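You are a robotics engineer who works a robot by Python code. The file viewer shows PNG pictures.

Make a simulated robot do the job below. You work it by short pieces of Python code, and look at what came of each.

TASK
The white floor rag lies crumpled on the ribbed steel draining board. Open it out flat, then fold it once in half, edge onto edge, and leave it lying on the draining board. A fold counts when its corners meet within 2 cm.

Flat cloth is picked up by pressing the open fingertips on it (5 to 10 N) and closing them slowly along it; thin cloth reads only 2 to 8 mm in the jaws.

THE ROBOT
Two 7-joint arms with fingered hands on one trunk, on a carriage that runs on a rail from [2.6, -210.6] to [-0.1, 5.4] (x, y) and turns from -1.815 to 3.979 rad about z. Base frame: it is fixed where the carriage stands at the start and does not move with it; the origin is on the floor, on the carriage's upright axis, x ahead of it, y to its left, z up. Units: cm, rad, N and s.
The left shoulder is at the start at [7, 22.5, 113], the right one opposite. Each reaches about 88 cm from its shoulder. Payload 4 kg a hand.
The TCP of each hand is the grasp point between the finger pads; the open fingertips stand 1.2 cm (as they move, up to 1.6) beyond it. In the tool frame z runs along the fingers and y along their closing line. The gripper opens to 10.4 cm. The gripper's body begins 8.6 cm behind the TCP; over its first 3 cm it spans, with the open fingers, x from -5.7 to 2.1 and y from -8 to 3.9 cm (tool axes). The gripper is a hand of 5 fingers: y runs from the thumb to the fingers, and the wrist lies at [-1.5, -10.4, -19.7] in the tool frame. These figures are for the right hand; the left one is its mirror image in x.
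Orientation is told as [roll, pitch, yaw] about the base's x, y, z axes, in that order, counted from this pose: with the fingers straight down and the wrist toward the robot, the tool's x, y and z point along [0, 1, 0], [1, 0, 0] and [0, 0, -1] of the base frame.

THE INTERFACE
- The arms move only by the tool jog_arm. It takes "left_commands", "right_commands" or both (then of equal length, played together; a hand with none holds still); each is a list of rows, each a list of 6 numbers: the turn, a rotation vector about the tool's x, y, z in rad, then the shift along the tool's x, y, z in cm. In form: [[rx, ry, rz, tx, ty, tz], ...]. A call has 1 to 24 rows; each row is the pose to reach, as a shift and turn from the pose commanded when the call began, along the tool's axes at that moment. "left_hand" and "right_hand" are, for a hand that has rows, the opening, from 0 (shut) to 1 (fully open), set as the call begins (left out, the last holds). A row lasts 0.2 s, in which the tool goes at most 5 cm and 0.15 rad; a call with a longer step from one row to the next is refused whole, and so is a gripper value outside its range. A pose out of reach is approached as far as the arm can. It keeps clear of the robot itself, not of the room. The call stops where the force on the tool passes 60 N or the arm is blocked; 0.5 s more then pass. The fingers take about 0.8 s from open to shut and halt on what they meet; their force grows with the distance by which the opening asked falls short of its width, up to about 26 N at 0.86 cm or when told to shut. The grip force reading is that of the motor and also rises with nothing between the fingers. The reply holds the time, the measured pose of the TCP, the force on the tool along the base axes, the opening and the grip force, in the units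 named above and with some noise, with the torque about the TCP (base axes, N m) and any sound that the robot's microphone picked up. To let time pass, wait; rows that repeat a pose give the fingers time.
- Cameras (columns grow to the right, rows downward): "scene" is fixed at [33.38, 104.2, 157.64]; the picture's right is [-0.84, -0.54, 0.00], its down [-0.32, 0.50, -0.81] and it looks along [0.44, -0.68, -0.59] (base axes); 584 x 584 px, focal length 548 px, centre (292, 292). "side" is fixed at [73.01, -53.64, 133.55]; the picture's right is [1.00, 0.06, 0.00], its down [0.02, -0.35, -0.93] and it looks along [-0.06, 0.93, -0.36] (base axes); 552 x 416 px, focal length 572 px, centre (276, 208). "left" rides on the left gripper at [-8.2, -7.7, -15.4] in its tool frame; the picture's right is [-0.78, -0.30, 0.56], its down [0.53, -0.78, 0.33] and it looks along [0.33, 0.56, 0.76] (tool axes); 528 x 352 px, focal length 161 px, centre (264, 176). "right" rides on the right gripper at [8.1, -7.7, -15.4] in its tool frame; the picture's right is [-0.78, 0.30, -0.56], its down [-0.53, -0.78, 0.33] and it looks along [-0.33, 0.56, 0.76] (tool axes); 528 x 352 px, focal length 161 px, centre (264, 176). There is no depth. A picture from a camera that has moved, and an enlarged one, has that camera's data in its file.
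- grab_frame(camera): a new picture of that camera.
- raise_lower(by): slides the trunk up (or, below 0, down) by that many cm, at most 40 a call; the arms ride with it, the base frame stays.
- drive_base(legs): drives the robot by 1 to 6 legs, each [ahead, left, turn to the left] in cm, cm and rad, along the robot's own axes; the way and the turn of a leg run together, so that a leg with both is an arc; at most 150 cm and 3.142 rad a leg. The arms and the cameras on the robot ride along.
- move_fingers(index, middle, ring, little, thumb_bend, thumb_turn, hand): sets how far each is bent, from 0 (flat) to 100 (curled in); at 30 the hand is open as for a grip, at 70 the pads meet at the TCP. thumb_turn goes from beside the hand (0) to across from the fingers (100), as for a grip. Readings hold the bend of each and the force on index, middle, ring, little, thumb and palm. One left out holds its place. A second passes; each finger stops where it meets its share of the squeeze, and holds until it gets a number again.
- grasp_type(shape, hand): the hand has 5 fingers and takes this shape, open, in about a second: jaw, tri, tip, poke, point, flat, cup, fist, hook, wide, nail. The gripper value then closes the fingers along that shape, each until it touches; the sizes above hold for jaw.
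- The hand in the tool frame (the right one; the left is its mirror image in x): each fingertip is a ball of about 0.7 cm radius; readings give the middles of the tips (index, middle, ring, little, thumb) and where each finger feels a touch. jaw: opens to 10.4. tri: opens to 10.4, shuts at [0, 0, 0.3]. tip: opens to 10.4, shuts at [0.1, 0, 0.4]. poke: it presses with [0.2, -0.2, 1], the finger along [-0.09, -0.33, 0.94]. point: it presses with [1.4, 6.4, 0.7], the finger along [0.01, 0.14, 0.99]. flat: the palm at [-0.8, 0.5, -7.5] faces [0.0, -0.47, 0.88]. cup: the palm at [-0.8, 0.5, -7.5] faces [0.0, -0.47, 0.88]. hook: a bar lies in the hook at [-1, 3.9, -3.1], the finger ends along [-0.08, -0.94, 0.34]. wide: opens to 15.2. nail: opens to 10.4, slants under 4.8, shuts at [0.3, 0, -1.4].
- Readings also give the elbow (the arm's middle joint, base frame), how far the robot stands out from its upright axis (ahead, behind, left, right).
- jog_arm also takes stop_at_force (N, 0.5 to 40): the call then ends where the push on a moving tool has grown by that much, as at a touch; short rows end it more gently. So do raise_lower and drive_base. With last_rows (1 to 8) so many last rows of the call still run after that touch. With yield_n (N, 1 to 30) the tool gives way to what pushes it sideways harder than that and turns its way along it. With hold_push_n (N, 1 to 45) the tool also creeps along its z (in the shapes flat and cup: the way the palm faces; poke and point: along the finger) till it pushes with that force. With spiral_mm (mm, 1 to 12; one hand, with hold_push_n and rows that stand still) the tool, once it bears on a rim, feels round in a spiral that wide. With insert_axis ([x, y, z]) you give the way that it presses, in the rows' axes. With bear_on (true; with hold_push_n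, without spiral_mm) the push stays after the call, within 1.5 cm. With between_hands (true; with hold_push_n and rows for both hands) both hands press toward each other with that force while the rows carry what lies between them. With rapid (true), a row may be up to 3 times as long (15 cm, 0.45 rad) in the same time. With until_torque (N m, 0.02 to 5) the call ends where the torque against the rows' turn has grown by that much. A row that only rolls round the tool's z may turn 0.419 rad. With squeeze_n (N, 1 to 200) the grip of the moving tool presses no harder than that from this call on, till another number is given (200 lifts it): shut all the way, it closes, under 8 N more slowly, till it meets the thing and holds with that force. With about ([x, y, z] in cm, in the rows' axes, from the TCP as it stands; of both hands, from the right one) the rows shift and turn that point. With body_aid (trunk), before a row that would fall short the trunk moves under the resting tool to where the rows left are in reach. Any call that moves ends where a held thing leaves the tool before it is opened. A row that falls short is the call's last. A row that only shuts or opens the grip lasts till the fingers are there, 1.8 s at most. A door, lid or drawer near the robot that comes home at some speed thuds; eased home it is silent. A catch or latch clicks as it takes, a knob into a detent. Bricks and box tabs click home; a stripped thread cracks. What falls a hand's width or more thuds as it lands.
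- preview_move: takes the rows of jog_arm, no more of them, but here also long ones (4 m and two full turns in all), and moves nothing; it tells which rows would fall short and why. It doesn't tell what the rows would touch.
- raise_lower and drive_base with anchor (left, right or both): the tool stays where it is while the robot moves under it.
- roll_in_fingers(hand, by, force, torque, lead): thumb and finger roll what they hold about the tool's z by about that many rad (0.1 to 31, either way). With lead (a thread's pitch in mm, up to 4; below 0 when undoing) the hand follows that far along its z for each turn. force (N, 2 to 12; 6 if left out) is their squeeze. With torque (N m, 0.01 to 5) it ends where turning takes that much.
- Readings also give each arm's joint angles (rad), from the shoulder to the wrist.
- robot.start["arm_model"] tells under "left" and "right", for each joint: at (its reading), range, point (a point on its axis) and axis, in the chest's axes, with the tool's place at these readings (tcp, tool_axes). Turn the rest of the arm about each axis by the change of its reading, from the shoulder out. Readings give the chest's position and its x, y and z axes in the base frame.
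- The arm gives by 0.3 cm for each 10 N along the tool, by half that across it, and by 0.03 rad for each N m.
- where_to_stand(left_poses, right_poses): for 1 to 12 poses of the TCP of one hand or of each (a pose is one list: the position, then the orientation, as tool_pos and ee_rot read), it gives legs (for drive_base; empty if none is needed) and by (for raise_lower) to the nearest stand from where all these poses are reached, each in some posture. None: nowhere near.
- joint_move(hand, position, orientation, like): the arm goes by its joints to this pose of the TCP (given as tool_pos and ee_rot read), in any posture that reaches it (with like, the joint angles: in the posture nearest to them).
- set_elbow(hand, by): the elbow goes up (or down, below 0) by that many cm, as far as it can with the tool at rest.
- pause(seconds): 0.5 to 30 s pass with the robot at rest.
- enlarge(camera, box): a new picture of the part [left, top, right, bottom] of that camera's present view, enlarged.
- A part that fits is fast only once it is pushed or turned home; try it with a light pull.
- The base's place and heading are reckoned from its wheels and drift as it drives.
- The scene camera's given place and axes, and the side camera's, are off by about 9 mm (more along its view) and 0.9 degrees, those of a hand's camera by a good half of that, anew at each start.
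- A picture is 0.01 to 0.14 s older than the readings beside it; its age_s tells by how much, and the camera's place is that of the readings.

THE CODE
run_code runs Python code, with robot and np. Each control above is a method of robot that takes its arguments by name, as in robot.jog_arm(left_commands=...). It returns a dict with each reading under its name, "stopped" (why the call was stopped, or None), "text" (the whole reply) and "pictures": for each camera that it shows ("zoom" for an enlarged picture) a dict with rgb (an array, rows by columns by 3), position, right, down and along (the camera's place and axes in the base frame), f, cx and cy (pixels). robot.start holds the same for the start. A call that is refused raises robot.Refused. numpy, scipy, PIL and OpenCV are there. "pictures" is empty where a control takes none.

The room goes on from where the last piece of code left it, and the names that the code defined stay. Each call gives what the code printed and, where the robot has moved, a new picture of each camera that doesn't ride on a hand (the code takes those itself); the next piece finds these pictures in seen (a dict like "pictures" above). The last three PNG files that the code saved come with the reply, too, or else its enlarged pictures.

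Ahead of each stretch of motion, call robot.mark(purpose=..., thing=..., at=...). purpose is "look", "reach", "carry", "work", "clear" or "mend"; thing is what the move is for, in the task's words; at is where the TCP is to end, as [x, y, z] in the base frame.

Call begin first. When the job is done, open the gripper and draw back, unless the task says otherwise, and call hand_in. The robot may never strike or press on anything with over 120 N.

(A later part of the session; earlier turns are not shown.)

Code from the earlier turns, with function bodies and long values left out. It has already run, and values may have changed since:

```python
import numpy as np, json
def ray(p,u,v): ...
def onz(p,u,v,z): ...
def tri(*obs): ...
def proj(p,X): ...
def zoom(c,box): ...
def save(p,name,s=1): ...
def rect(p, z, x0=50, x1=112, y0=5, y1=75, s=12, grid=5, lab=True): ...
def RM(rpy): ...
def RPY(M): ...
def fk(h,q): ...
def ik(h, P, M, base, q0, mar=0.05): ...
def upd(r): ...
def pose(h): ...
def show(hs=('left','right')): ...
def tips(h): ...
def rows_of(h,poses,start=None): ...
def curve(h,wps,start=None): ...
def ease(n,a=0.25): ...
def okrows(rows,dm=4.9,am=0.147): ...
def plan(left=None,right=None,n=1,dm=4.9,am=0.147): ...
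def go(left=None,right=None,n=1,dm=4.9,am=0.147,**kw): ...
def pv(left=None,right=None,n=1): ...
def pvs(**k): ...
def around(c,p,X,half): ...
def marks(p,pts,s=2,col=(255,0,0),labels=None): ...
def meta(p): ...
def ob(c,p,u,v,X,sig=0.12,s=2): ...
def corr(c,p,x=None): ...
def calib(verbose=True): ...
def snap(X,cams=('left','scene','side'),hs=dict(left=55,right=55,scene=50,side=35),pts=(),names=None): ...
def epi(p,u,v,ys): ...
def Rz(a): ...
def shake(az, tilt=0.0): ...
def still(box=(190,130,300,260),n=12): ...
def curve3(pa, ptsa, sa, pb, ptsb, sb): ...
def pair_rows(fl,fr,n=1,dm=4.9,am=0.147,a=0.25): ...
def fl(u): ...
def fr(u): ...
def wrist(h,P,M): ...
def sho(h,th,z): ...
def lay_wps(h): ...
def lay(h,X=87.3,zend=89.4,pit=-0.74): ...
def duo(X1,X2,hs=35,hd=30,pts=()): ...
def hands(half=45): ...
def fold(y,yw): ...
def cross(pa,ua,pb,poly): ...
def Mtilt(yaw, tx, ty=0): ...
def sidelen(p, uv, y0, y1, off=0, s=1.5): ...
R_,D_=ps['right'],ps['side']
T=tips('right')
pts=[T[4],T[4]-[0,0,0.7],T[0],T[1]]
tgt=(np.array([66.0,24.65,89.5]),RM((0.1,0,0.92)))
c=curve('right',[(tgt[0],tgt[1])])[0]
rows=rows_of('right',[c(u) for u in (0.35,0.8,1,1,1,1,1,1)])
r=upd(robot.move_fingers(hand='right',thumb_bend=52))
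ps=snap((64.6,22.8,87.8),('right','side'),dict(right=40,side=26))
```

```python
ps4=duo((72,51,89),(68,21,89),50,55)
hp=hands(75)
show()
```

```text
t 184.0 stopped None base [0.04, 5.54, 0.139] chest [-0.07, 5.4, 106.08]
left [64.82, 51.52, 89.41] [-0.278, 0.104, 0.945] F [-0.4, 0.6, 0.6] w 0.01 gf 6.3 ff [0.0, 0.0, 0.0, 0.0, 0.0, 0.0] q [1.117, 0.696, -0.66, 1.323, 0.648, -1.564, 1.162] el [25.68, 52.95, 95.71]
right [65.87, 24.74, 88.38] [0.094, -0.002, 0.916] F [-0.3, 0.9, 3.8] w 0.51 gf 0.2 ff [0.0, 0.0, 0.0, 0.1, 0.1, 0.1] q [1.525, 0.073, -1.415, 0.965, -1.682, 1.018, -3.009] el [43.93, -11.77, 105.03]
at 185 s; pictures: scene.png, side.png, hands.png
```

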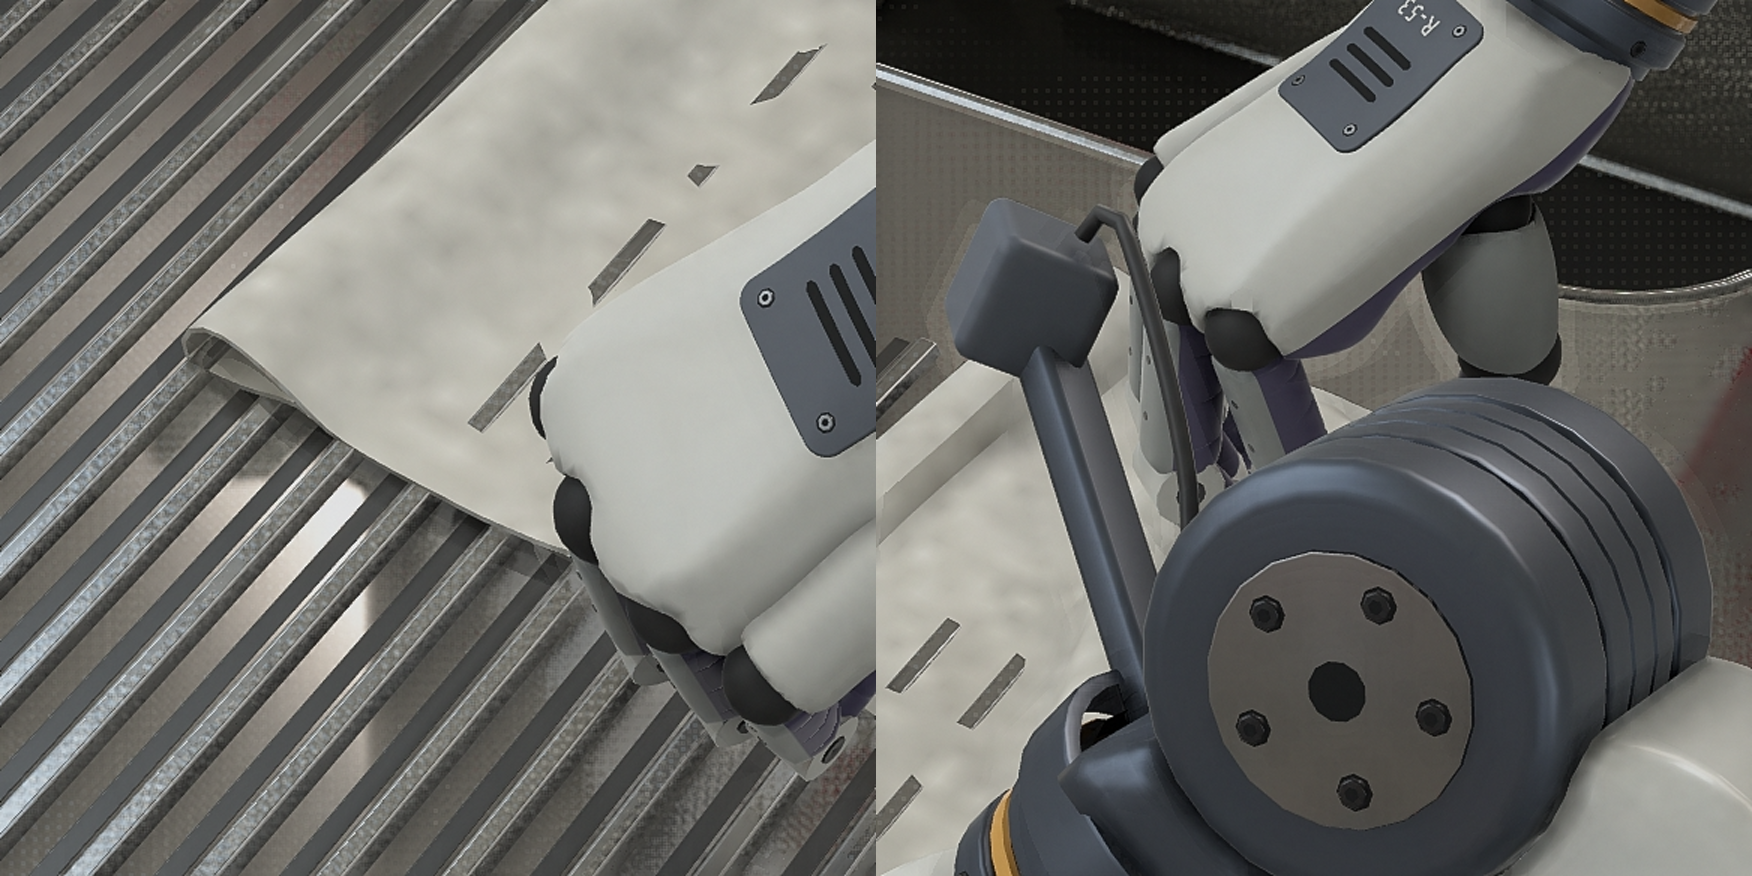

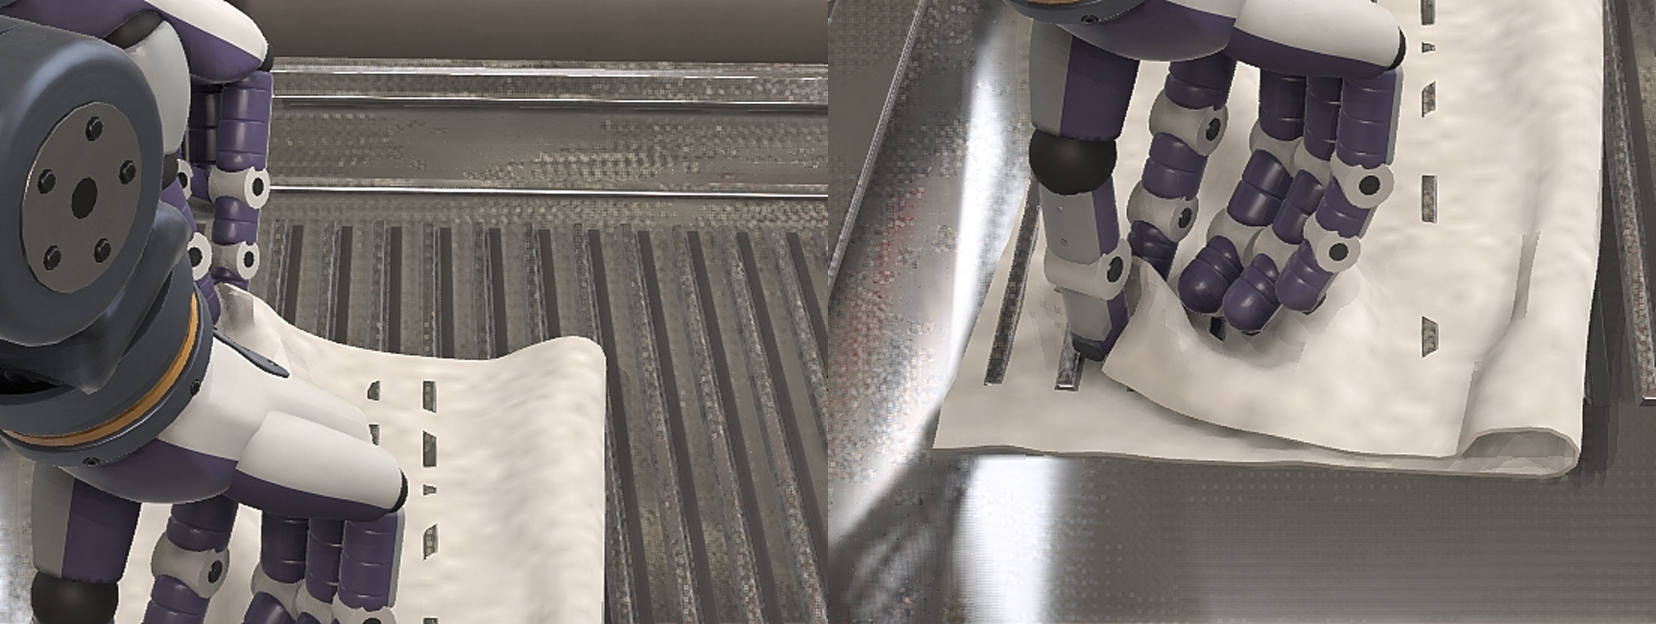

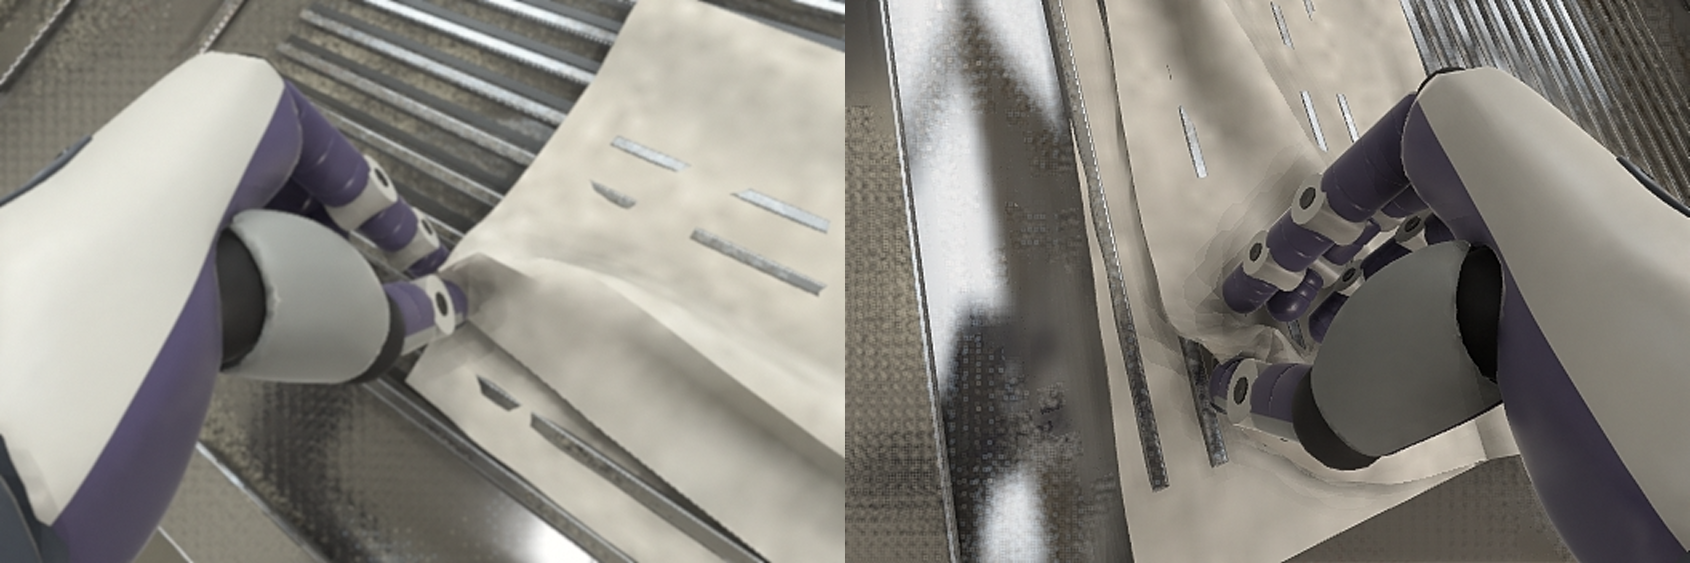

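```python
sA,sB,dA,dB=ps4
pl,pr=hp
print('free L',onz(pl,406/1.6,374/1.6,87.3))
print('free R',onz(dB,(932-828)/1.5,447/1.5,87.3))
print('nose L',onz(sA,183/1.5,343/1.5,88.1),onz(dA,604/1.5,355/1.5,88.3))
print('nose R',onz(dB,(1580-828)/1.5,455/1.5,87.8),onz(dB,(1600-828)/1.5,100/1.5,88))
print('side L top',[onz(sA,u/1.5,v/1.5,87.6) for u,v in [(350,447),(440,500),(560,553)]])
print('bottom R side',[onz(dB,(u-828)/1.5,v/1.5,87.2) for u,v in [(1100,455),(1300,467),(1530,477)]])
print('bottom hem (right cam)',[onz(pr,(u-845)/1.6,v/1.6,87.3) for u,v in [(1135,560),(1105,350),(1080,180),(1045,10)]])
print('top hem (right cam)',[onz(pr,(u-845)/1.6,v/1.6,87.6) for u,v in [(1165,315),(1135,200),(1110,60)]])
R_,D_=ps['right'],ps['side']
print('kink',onz(D_,501/2,563/2,88.0),'crest',tri((R_,580/2,272/2),(D_,605/2,245/2)))
```

```text
free L [62.   51.15 87.3 ]
free R [60.39 17.12 87.3 ]
nose L [78.34 50.77 88.1 ] [78.48 49.55 88.3 ]
nose R [76.67 16.87 87.8 ] [77.89 35.99 88.  ]
side L top [array([74.23, 50.9 , 87.6 ]), array([71.97, 51.09, 87.6 ]), array([69.28, 50.98, 87.6 ])]
bottom R side [array([64.64, 17.14, 87.2 ]), array([69.7 , 16.88, 87.2 ]), array([75.44, 16.75, 87.2 ])]
bottom hem (right cam) [array([60.53, 18.9 , 87.3 ]), array([60.8 , 24.06, 87.3 ]), array([61.04, 29.1 , 87.3 ]), array([61.  , 35.16, 87.3 ])]
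top hem (right cam) [array([62.63, 24.59, 87.6 ]), array([62.5 , 28.19, 87.6 ]), array([62.72, 33.12, 87.6 ])]
kink [64.42 19.86 88.  ] crest (array([64.95, 23.67, 89.11]), [0.1, 0.1])
at 185 s; pictures: none, as the robot has not moved
```

```python
L=[((64.3,51.2,89.6),None),((63.1,50.4,89.3),None)]
R=[((65.9,24.75,90.6),(0.08,0,0.9)),((66.3,25.3,94.5),(0,0,0.75))]
print(pvs(left=L,right=R,n=7))
robot.mark(purpose='mend',thing='white floor rag',at=[66.3,25.3,94.5])
r=go(left=L,right=R,n=7)
show()
ps4=duo((70,51,89),(65,21,89),50,32)
hp=hands(75)
```

```text
(7, 'every row is in reach')
t 185.7 stopped stopped in row 4 (right hand): the held thing left the tool; the commanded pose is now the measured one base [0.04, 5.54, 0.139] chest [-0.06, 5.36, 106.0]
left [64.59, 51.25, 89.48] [-0.278, 0.108, 0.947] F [0.4, -0.2, -0.1] w 0.01 gf 5.7 ff [0.0, 0.1, 0.0, 0.0, 0.1, 0.0] q [1.114, 0.7, -0.656, 1.342, 0.648, -1.574, 1.169] el [25.48, 52.89, 95.54]
right [66.11, 24.81, 89.64] [0.091, -0.003, 0.907] F [0.4, -0.9, -0.8] w 1.5 gf 0.1 ff [0.0, 0.0, 0.1, 0.0, 0.0, 0.0] q [1.548, 0.072, -1.412, 0.962, -1.679, 1.033, -2.993] el [43.74, -11.78, 105.62]
at 186 s; pictures: scene, side, scene.png, side.png, hands.png
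```

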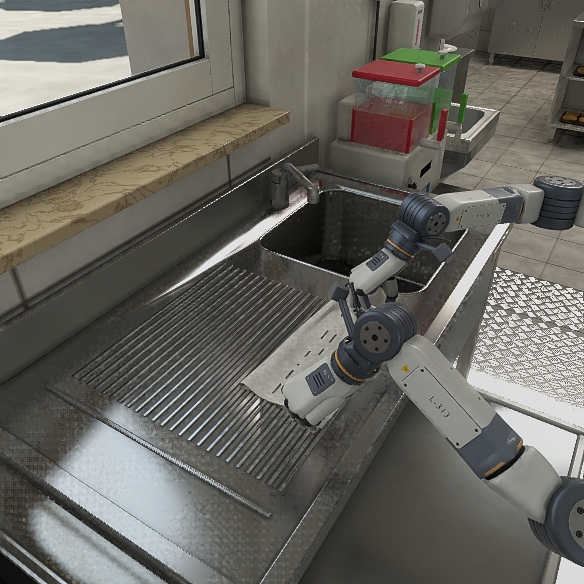

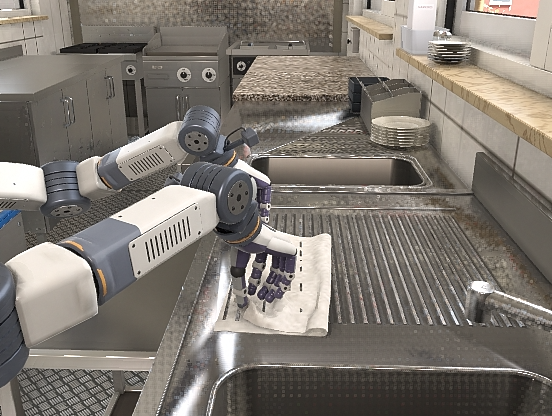

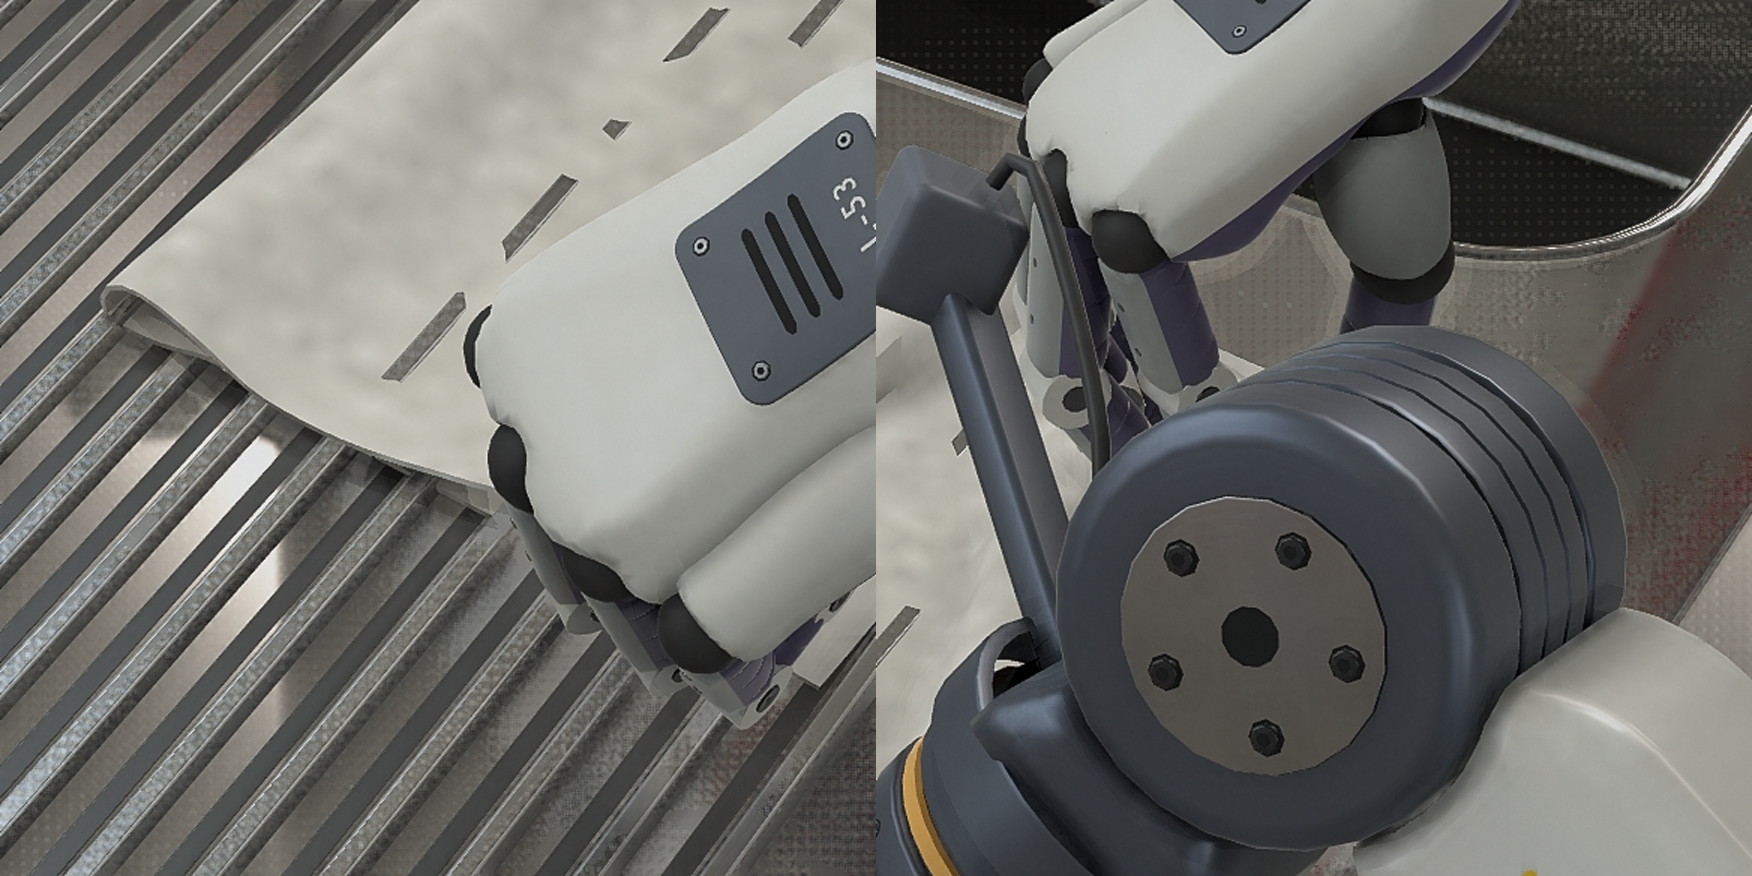

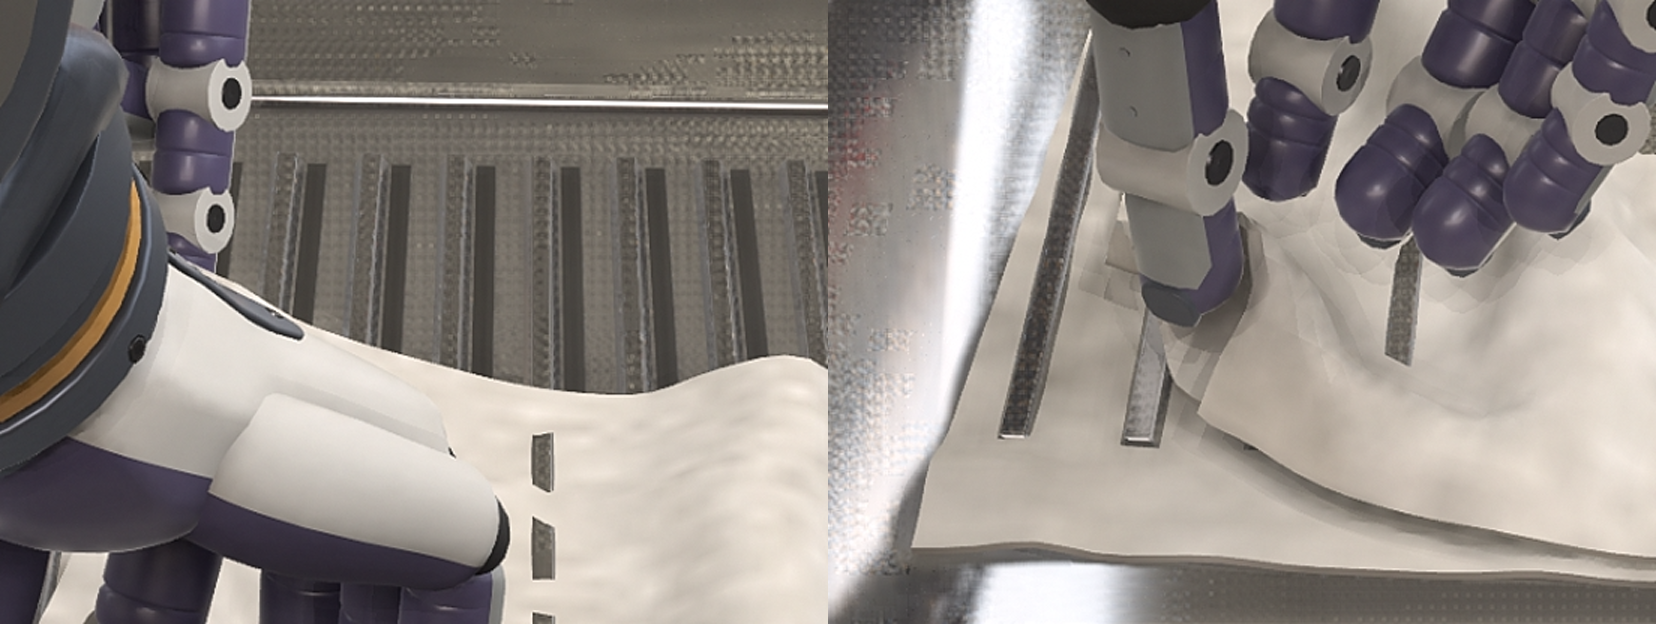

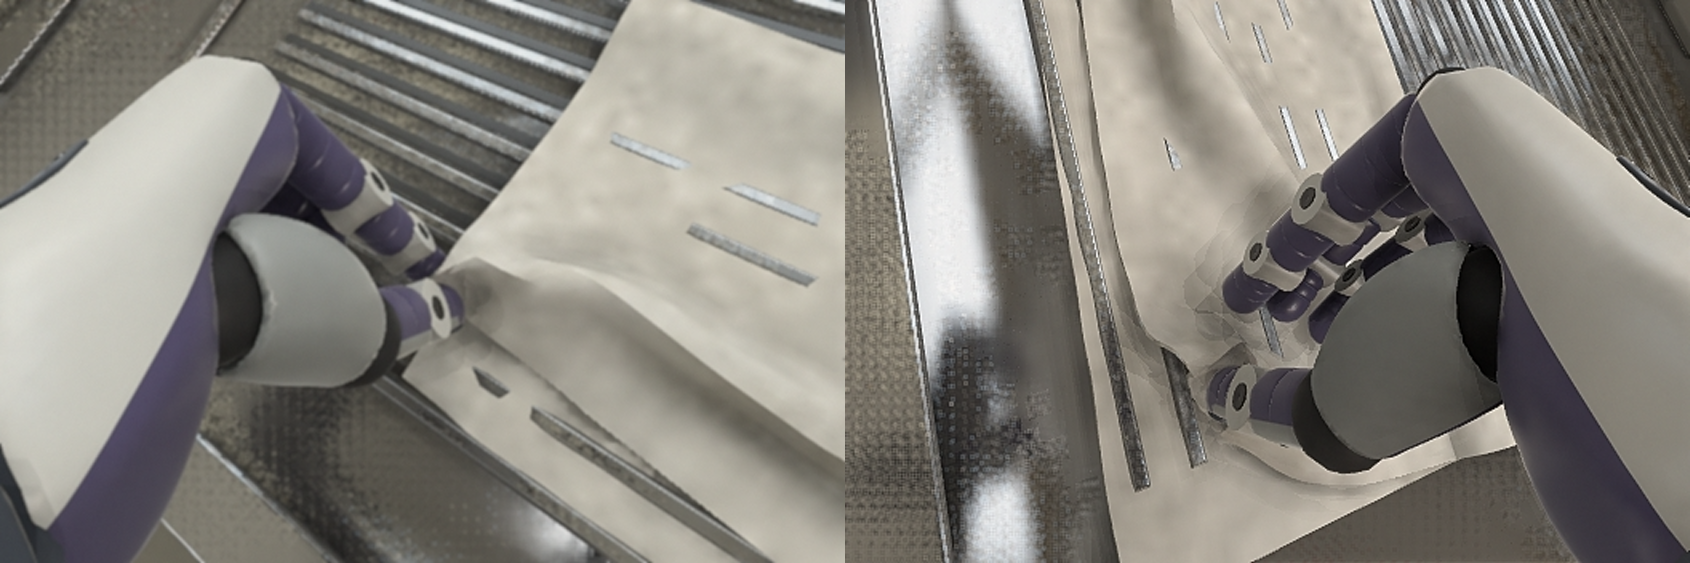

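```python
L=[((63.1,50.4,89.3),None)]
R=[((66.4,25.0,92),(0.05,0,0.85)),((67,25.0,95),(0,0,0.7))]
r=go(left=L,right=R,n=6)
show()
ps=snap((64,21.5,88),('right','side','scene'),dict(right=40,side=24,scene=24))
```

```text
t 187.7 stopped None base [0.04, 5.54, 0.139] chest [-0.05, 5.53, 106.06]
left [63.23, 50.42, 89.37] [-0.279, 0.107, 0.946] F [0.8, 0.7, 0.3] w 0.01 gf 5.8 ff [0.0, 0.1, 0.0, 0.0, 0.0, 0.1] q [1.077, 0.726, -0.644, 1.428, 0.654, -1.606, 1.208] el [24.53, 53.55, 94.79]
right [66.92, 25.08, 94.98] [0.004, 0.003, 0.696] F [0.5, -0.2, -0.5] w 1.5 gf 0.1 ff [0.1, 0.0, 0.1, 0.0, 0.0, 0.0] q [1.682, 0.021, -1.473, 0.96, -1.789, 1.122, -2.71] el [43.39, -9.94, 110.06]
at 188 s; pictures: scene, side, right.png, side.png, scene.png
```

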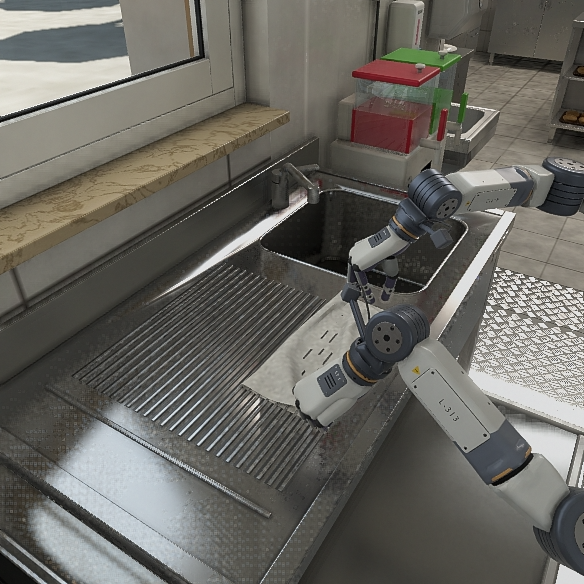

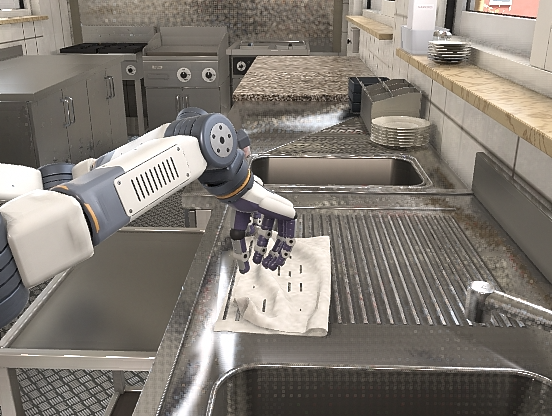

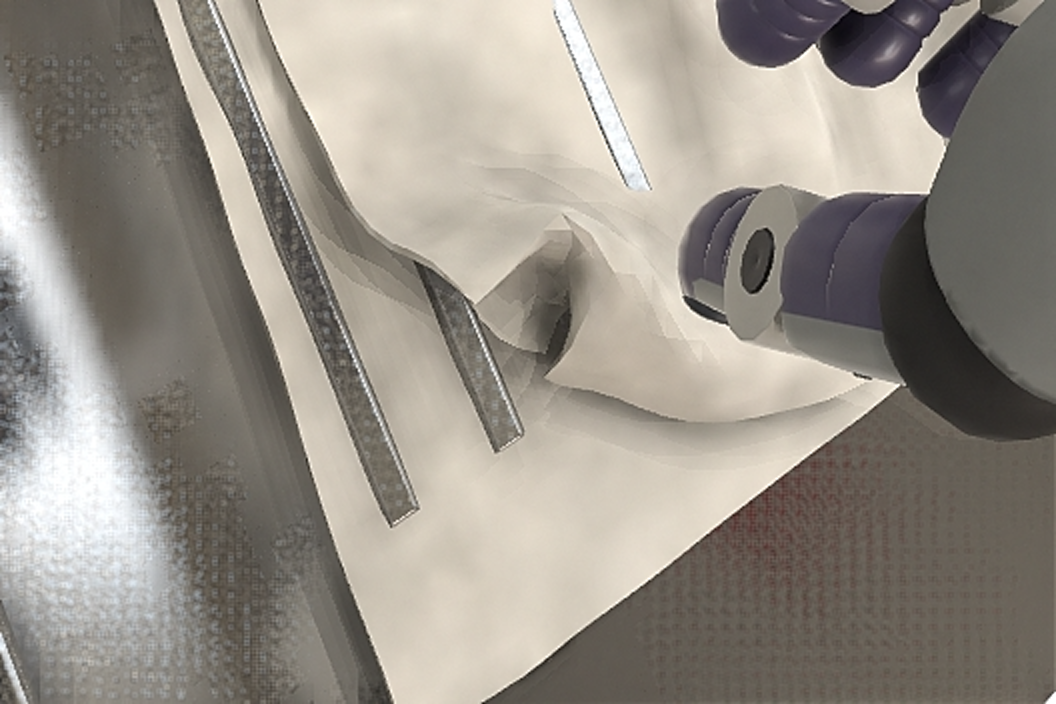

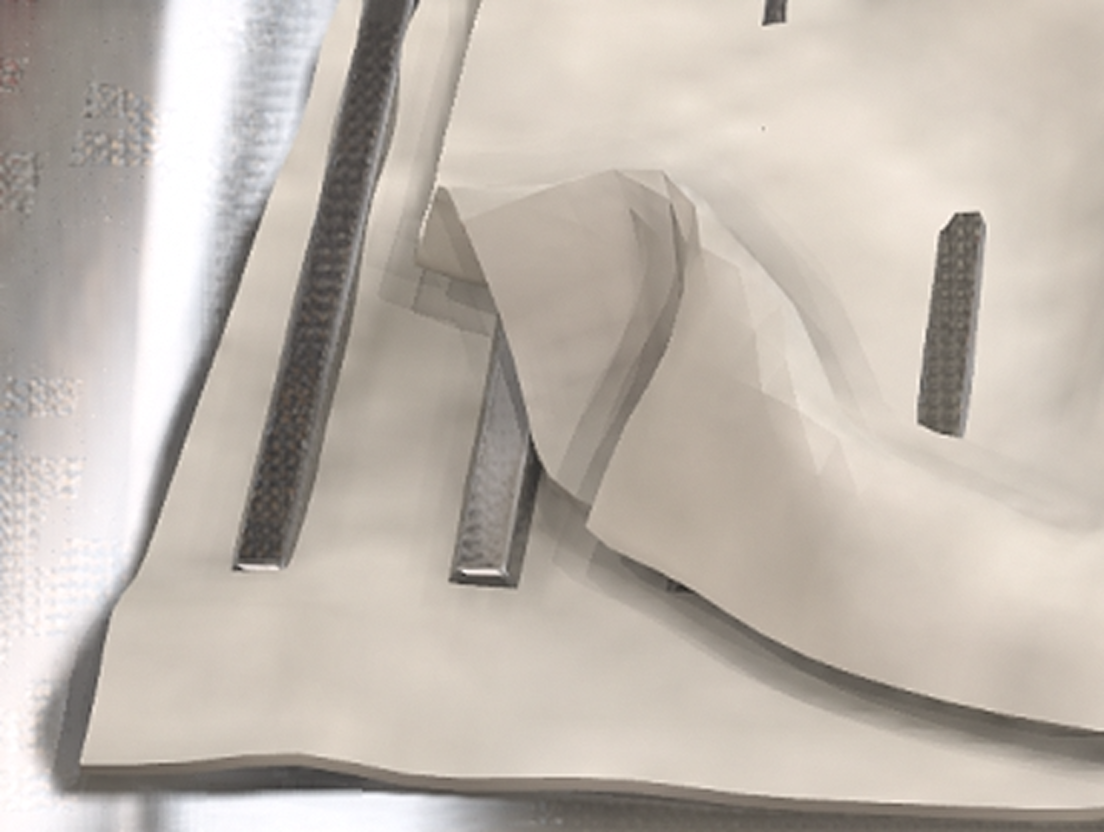

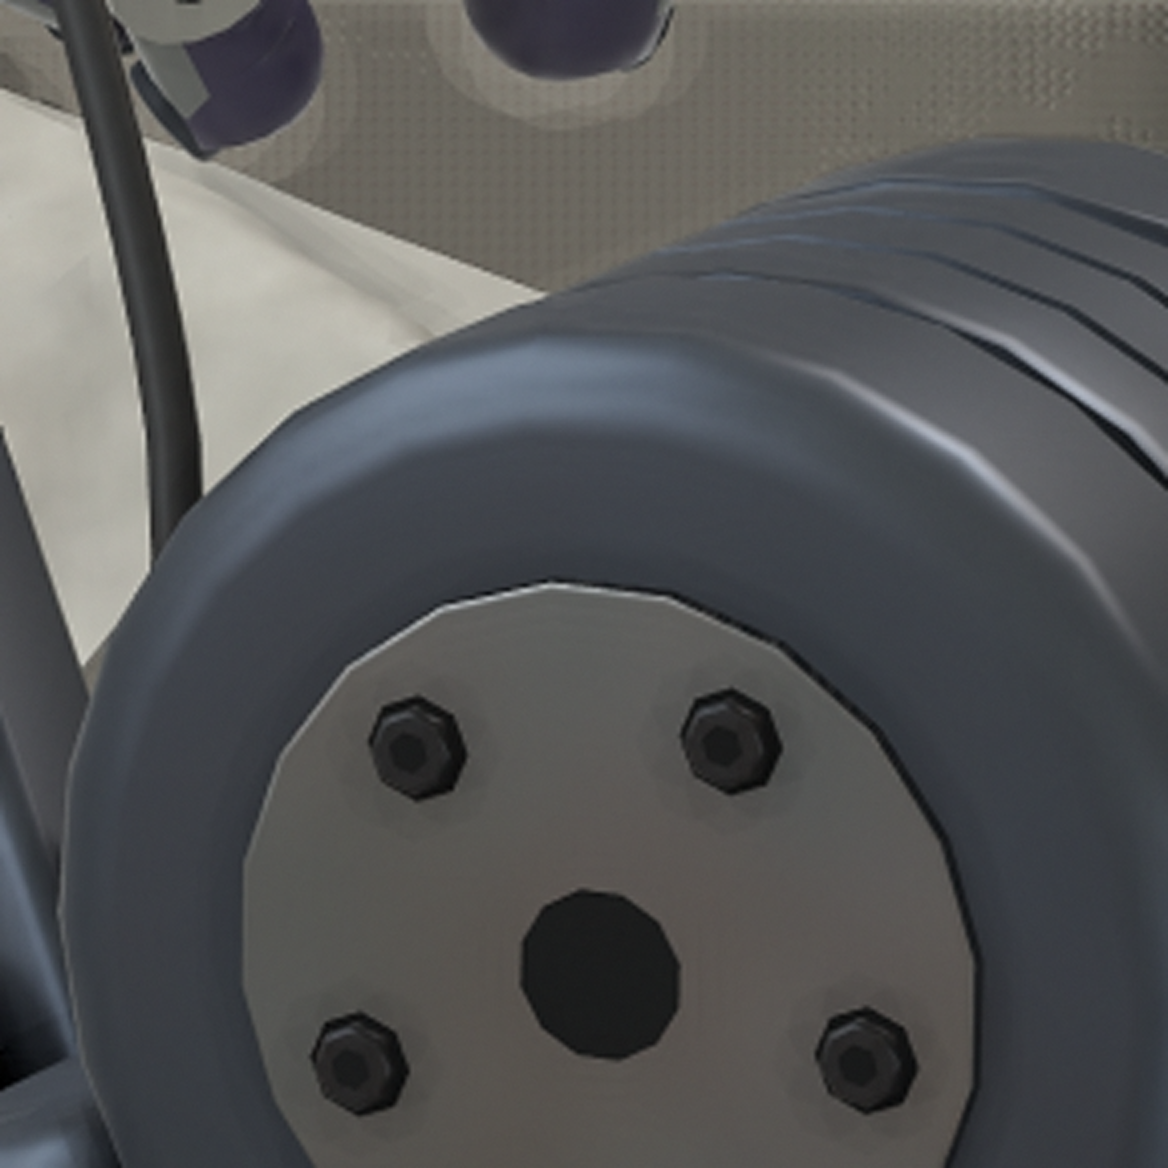

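```python
ps=snap((64,21.7,88.2),('right','side'),dict(right=15,side=13))
R_,D_=ps['right'],ps['side']
print(R_['position'])
```

```text
[ 55.3   26.78 110.48]
at 188 s; pictures: right.png, side.png
```

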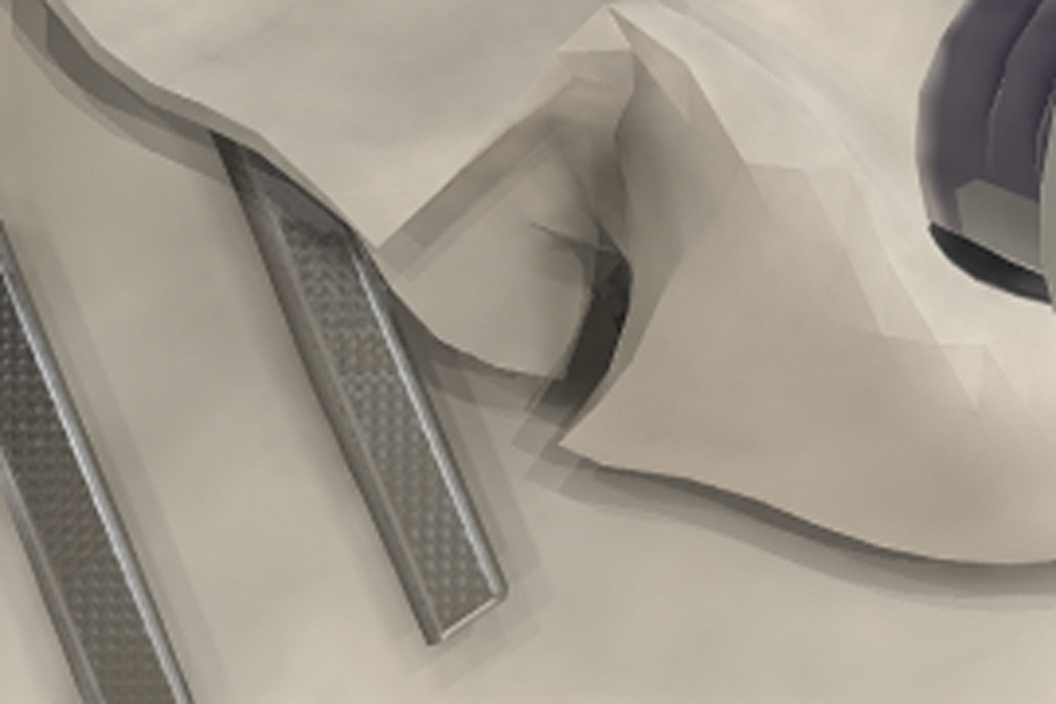

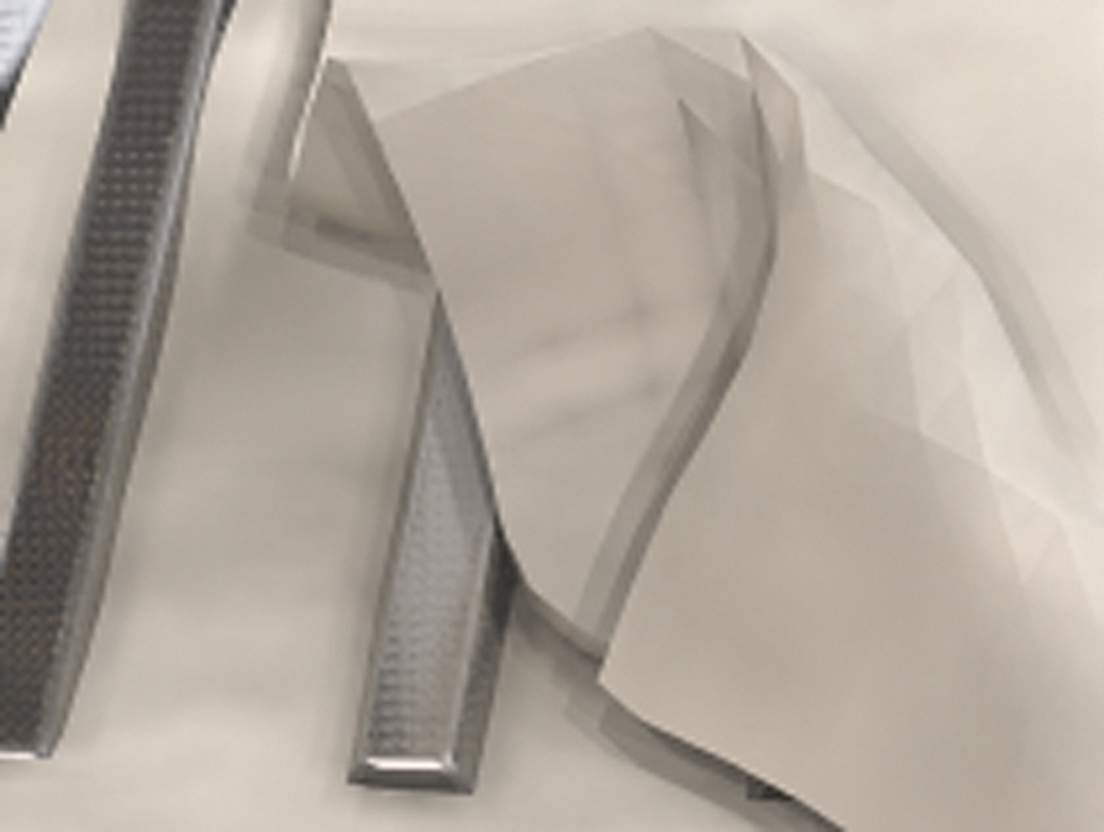

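```python
for n,a,b in [('hemknee',(130,85),(290,195)),('peak',(378,250),(335,62)),('round',(440,340),(525,585)),('under',(560,378),(600,650)),('kink',(560,440),(600,682)),('crest',(610,10),(740,35)),('crest2',(560,50),(650,30)),('pl',(630,275),(775,240))]:
    print(n,tri((R_,a[0]/2,a[1]/2),(D_,b[0]/2,b[1]/2)))
polyD=[np.array(q)/2 for q in [(330,0),(290,195),(420,250)]]
polyD2=[np.array(q)/2 for q in [(290,195),(335,62),(440,290),(500,520),(525,585),(600,650)]]
polyD3=[np.array(q)/2 for q in [(600,682),(665,505),(745,360),(777,230),(745,40)]]
for q in [(40,0),(130,85),(250,135),(350,220),(378,250),(410,310),(440,340),(500,368),(560,378)]:
    print(q,[ (np.round(c[0],2),round(c[1],2),np.round(c[2]*2)) for c in (cross(R_,(q[0]/2,q[1]/2),D_,polyD),cross(R_,(q[0]/2,q[1]/2),D_,polyD2))])
for q in [(560,440),(600,390),(625,330),(630,275),(620,130)]:
    print(q,cross(R_,(q[0]/2,q[1]/2),D_,polyD3))
```

```text
hemknee (array([62.45, 24.14, 88.03]), [0.04, 0.04])
peak (array([62.86, 22.89, 89.49]), [0.05, 0.05])
round (array([63.83, 21.84, 87.28]), [0.04, 0.04])
under (array([64.32, 21.26, 87.33]), [0.11, 0.11])
kink (array([64.28, 20.96, 87.3 ]), [0.03, 0.03])
crest (array([64.71, 23.38, 89.4 ]), [0.0, 0.0])
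crest2 (array([64.3 , 23.33, 89.45]), [0.02, 0.02])
pl (array([64.73, 22.01, 88.94]), [0.3, 0.3])
(40, 0) [(array([62.32, 24.77, 87.64]), 0.0, array([290., 195.])), (array([62.32, 24.77, 87.64]), 0.0, array([290., 195.]))]
(130, 85) [(array([62.44, 24.16, 88.19]), 0.0, array([297., 160.])), (array([62.45, 24.16, 88.13]), 0.0, array([298., 171.]))]
(250, 135) [(array([62.64, 23.72, 89.11]), 0.0, array([322.,  40.])), (array([62.69, 23.7 , 88.96]), 0.0, array([333.,  69.]))]
(350, 220) [(array([62.77, 23.15, 89.66]), 0.01, array([330.,   0.])), (array([63.25, 22.91, 88.32]), 0.0, array([432., 272.]))]
(378, 250) [(array([62.8 , 22.95, 89.78]), 0.01, array([330.,   0.])), (array([63.91, 22.4 , 86.74]), 0.0, array([563., 618.]))]
(410, 310) [(array([62.81, 22.62, 89.88]), 0.0, array([327.,  15.])), (array([63.04, 22.49, 89.26]), 0.0, array([373., 144.]))]
(440, 340) [(array([62.85, 22.43, 90.04]), 0.0, array([329.,   5.])), (array([63.17, 22.25, 89.15]), 0.0, array([394., 191.]))]
(500, 368) [(array([62.95, 22.17, 90.24]), 0.06, array([330.,   0.])), (array([64.19, 21.48, 87.13]), 0.0, array([600., 650.]))]
(560, 378) [(array([63.07, 21.98, 90.4 ]), 0.16, array([330.,   0.])), (array([64.32, 21.26, 87.33]), 0.11, array([600., 650.]))]
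(560, 440) (array([64.28, 20.98, 87.37]), 0.0, array([303.33, 331.92]))
(600, 390) (array([64.45, 21.21, 87.8 ]), 0.0, array([322.5 , 279.73]))
(625, 330) (array([64.6 , 21.5 , 88.11]), 0.0, array([341.73, 235.77]))
(630, 275) (array([64.71, 21.78, 88.23]), 0.0, array([356.09, 209.74]))
(620, 130) (array([64.88, 22.6 , 88.5 ]), 0.0, array([381.94, 141.67]))
at 188 s; pictures: none, as the robot has not moved
```

```python
oE=(0,-0.68,0.29);ME=RM(oE)
dE=np.array([np.cos(0.29),np.sin(0.29),0]);lE=np.array([-np.sin(0.29),np.cos(0.29),0])
def tcp_for_thumb(T,M,ty=-2.37): return np.array(T)-M@np.array([0,ty,0.36])
for q in [(62.32,24.77,87.64),(62.45,24.15,88.1),(62.69,23.7,88.96),(62.86,22.9,89.5),(63.83,21.84,87.3),(64.71,23.38,89.4)]:
    print(np.dot(q,dE).round(2),np.dot(q,lE).round(2),q[2])
Tpre=65.4*dE+4.25*lE+[0,0,88.6]
Ppre=tcp_for_thumb(Tpre,ME);print(Tpre,Ppre)
R=[(Ppre+[0.3,0.3,3.0],(0,-0.5,0.38)),(Ppre,oE)]
t=pvs(right=R,n=10);print(t)
print(pvs(right=R+[(Ppre+2*dE,None),((62.5,18.5,90.5),None),((58,17.5,90.5),None)],n=14))
if 'every row' in t[1]:
    robot.mark(purpose='mend',thing='white floor rag',at=[float(v) for v in Ppre+2*dE])
    r=upd(robot.grasp_type(shape='tip',hand='right'))
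    r=go(right=R,n=10,right_hand=0.32,squeeze_n=6)
    show();print(r['right_fingertips']);print(tips('right')[[0,4]])
    ps=snap((63,23,88.5),('right','side'),dict(right=30,side=22))
```

```text
66.8 5.92 87.64
66.75 5.28 88.1
66.85 4.78 88.96
66.78 3.97 89.5
67.41 2.68 87.3
68.69 3.9 89.4
[61.45 22.77 88.6 ] [63.   23.24 90.37]
(10, 'every row is in reach')
(14, 'every row is in reach')
t 191.4 stopped None base [0.04, 5.54, 0.139] chest [0.04, 5.45, 105.94]
left [63.24, 50.41, 89.35] [-0.277, 0.107, 0.946] F [0.6, -0.8, -0.3] w 0.01 gf 5.8 ff [0.0, 0.0, 0.0, 0.1, 0.0, 0.0] q [1.082, 0.726, -0.646, 1.428, 0.656, -1.611, 1.206] el [24.35, 53.48, 94.78]
right [63.02, 23.04, 90.28] [0.002, -0.682, 0.296] F [0.4, -0.3, 1.0] w 3.42 gf 0.1 ff [0.0, 0.0, 0.0, 0.0, 0.0, 0.0] q [1.756, 0.134, -1.984, 1.696, -2.855, 1.264, -1.216] el [43.54, -13.79, 111.34]
[[-0.08, 2.43, 0.43], [-0.94, -0.37, -4.68], [-2.58, -0.67, -5.52], [-3.66, -0.78, -6.13], [0.01, -2.48, 0.3]]
[[65.11 23.59 91.48]
 [61.36 22.54 88.48]]
at 191 s; pictures: scene, side, right.png, side.png
```

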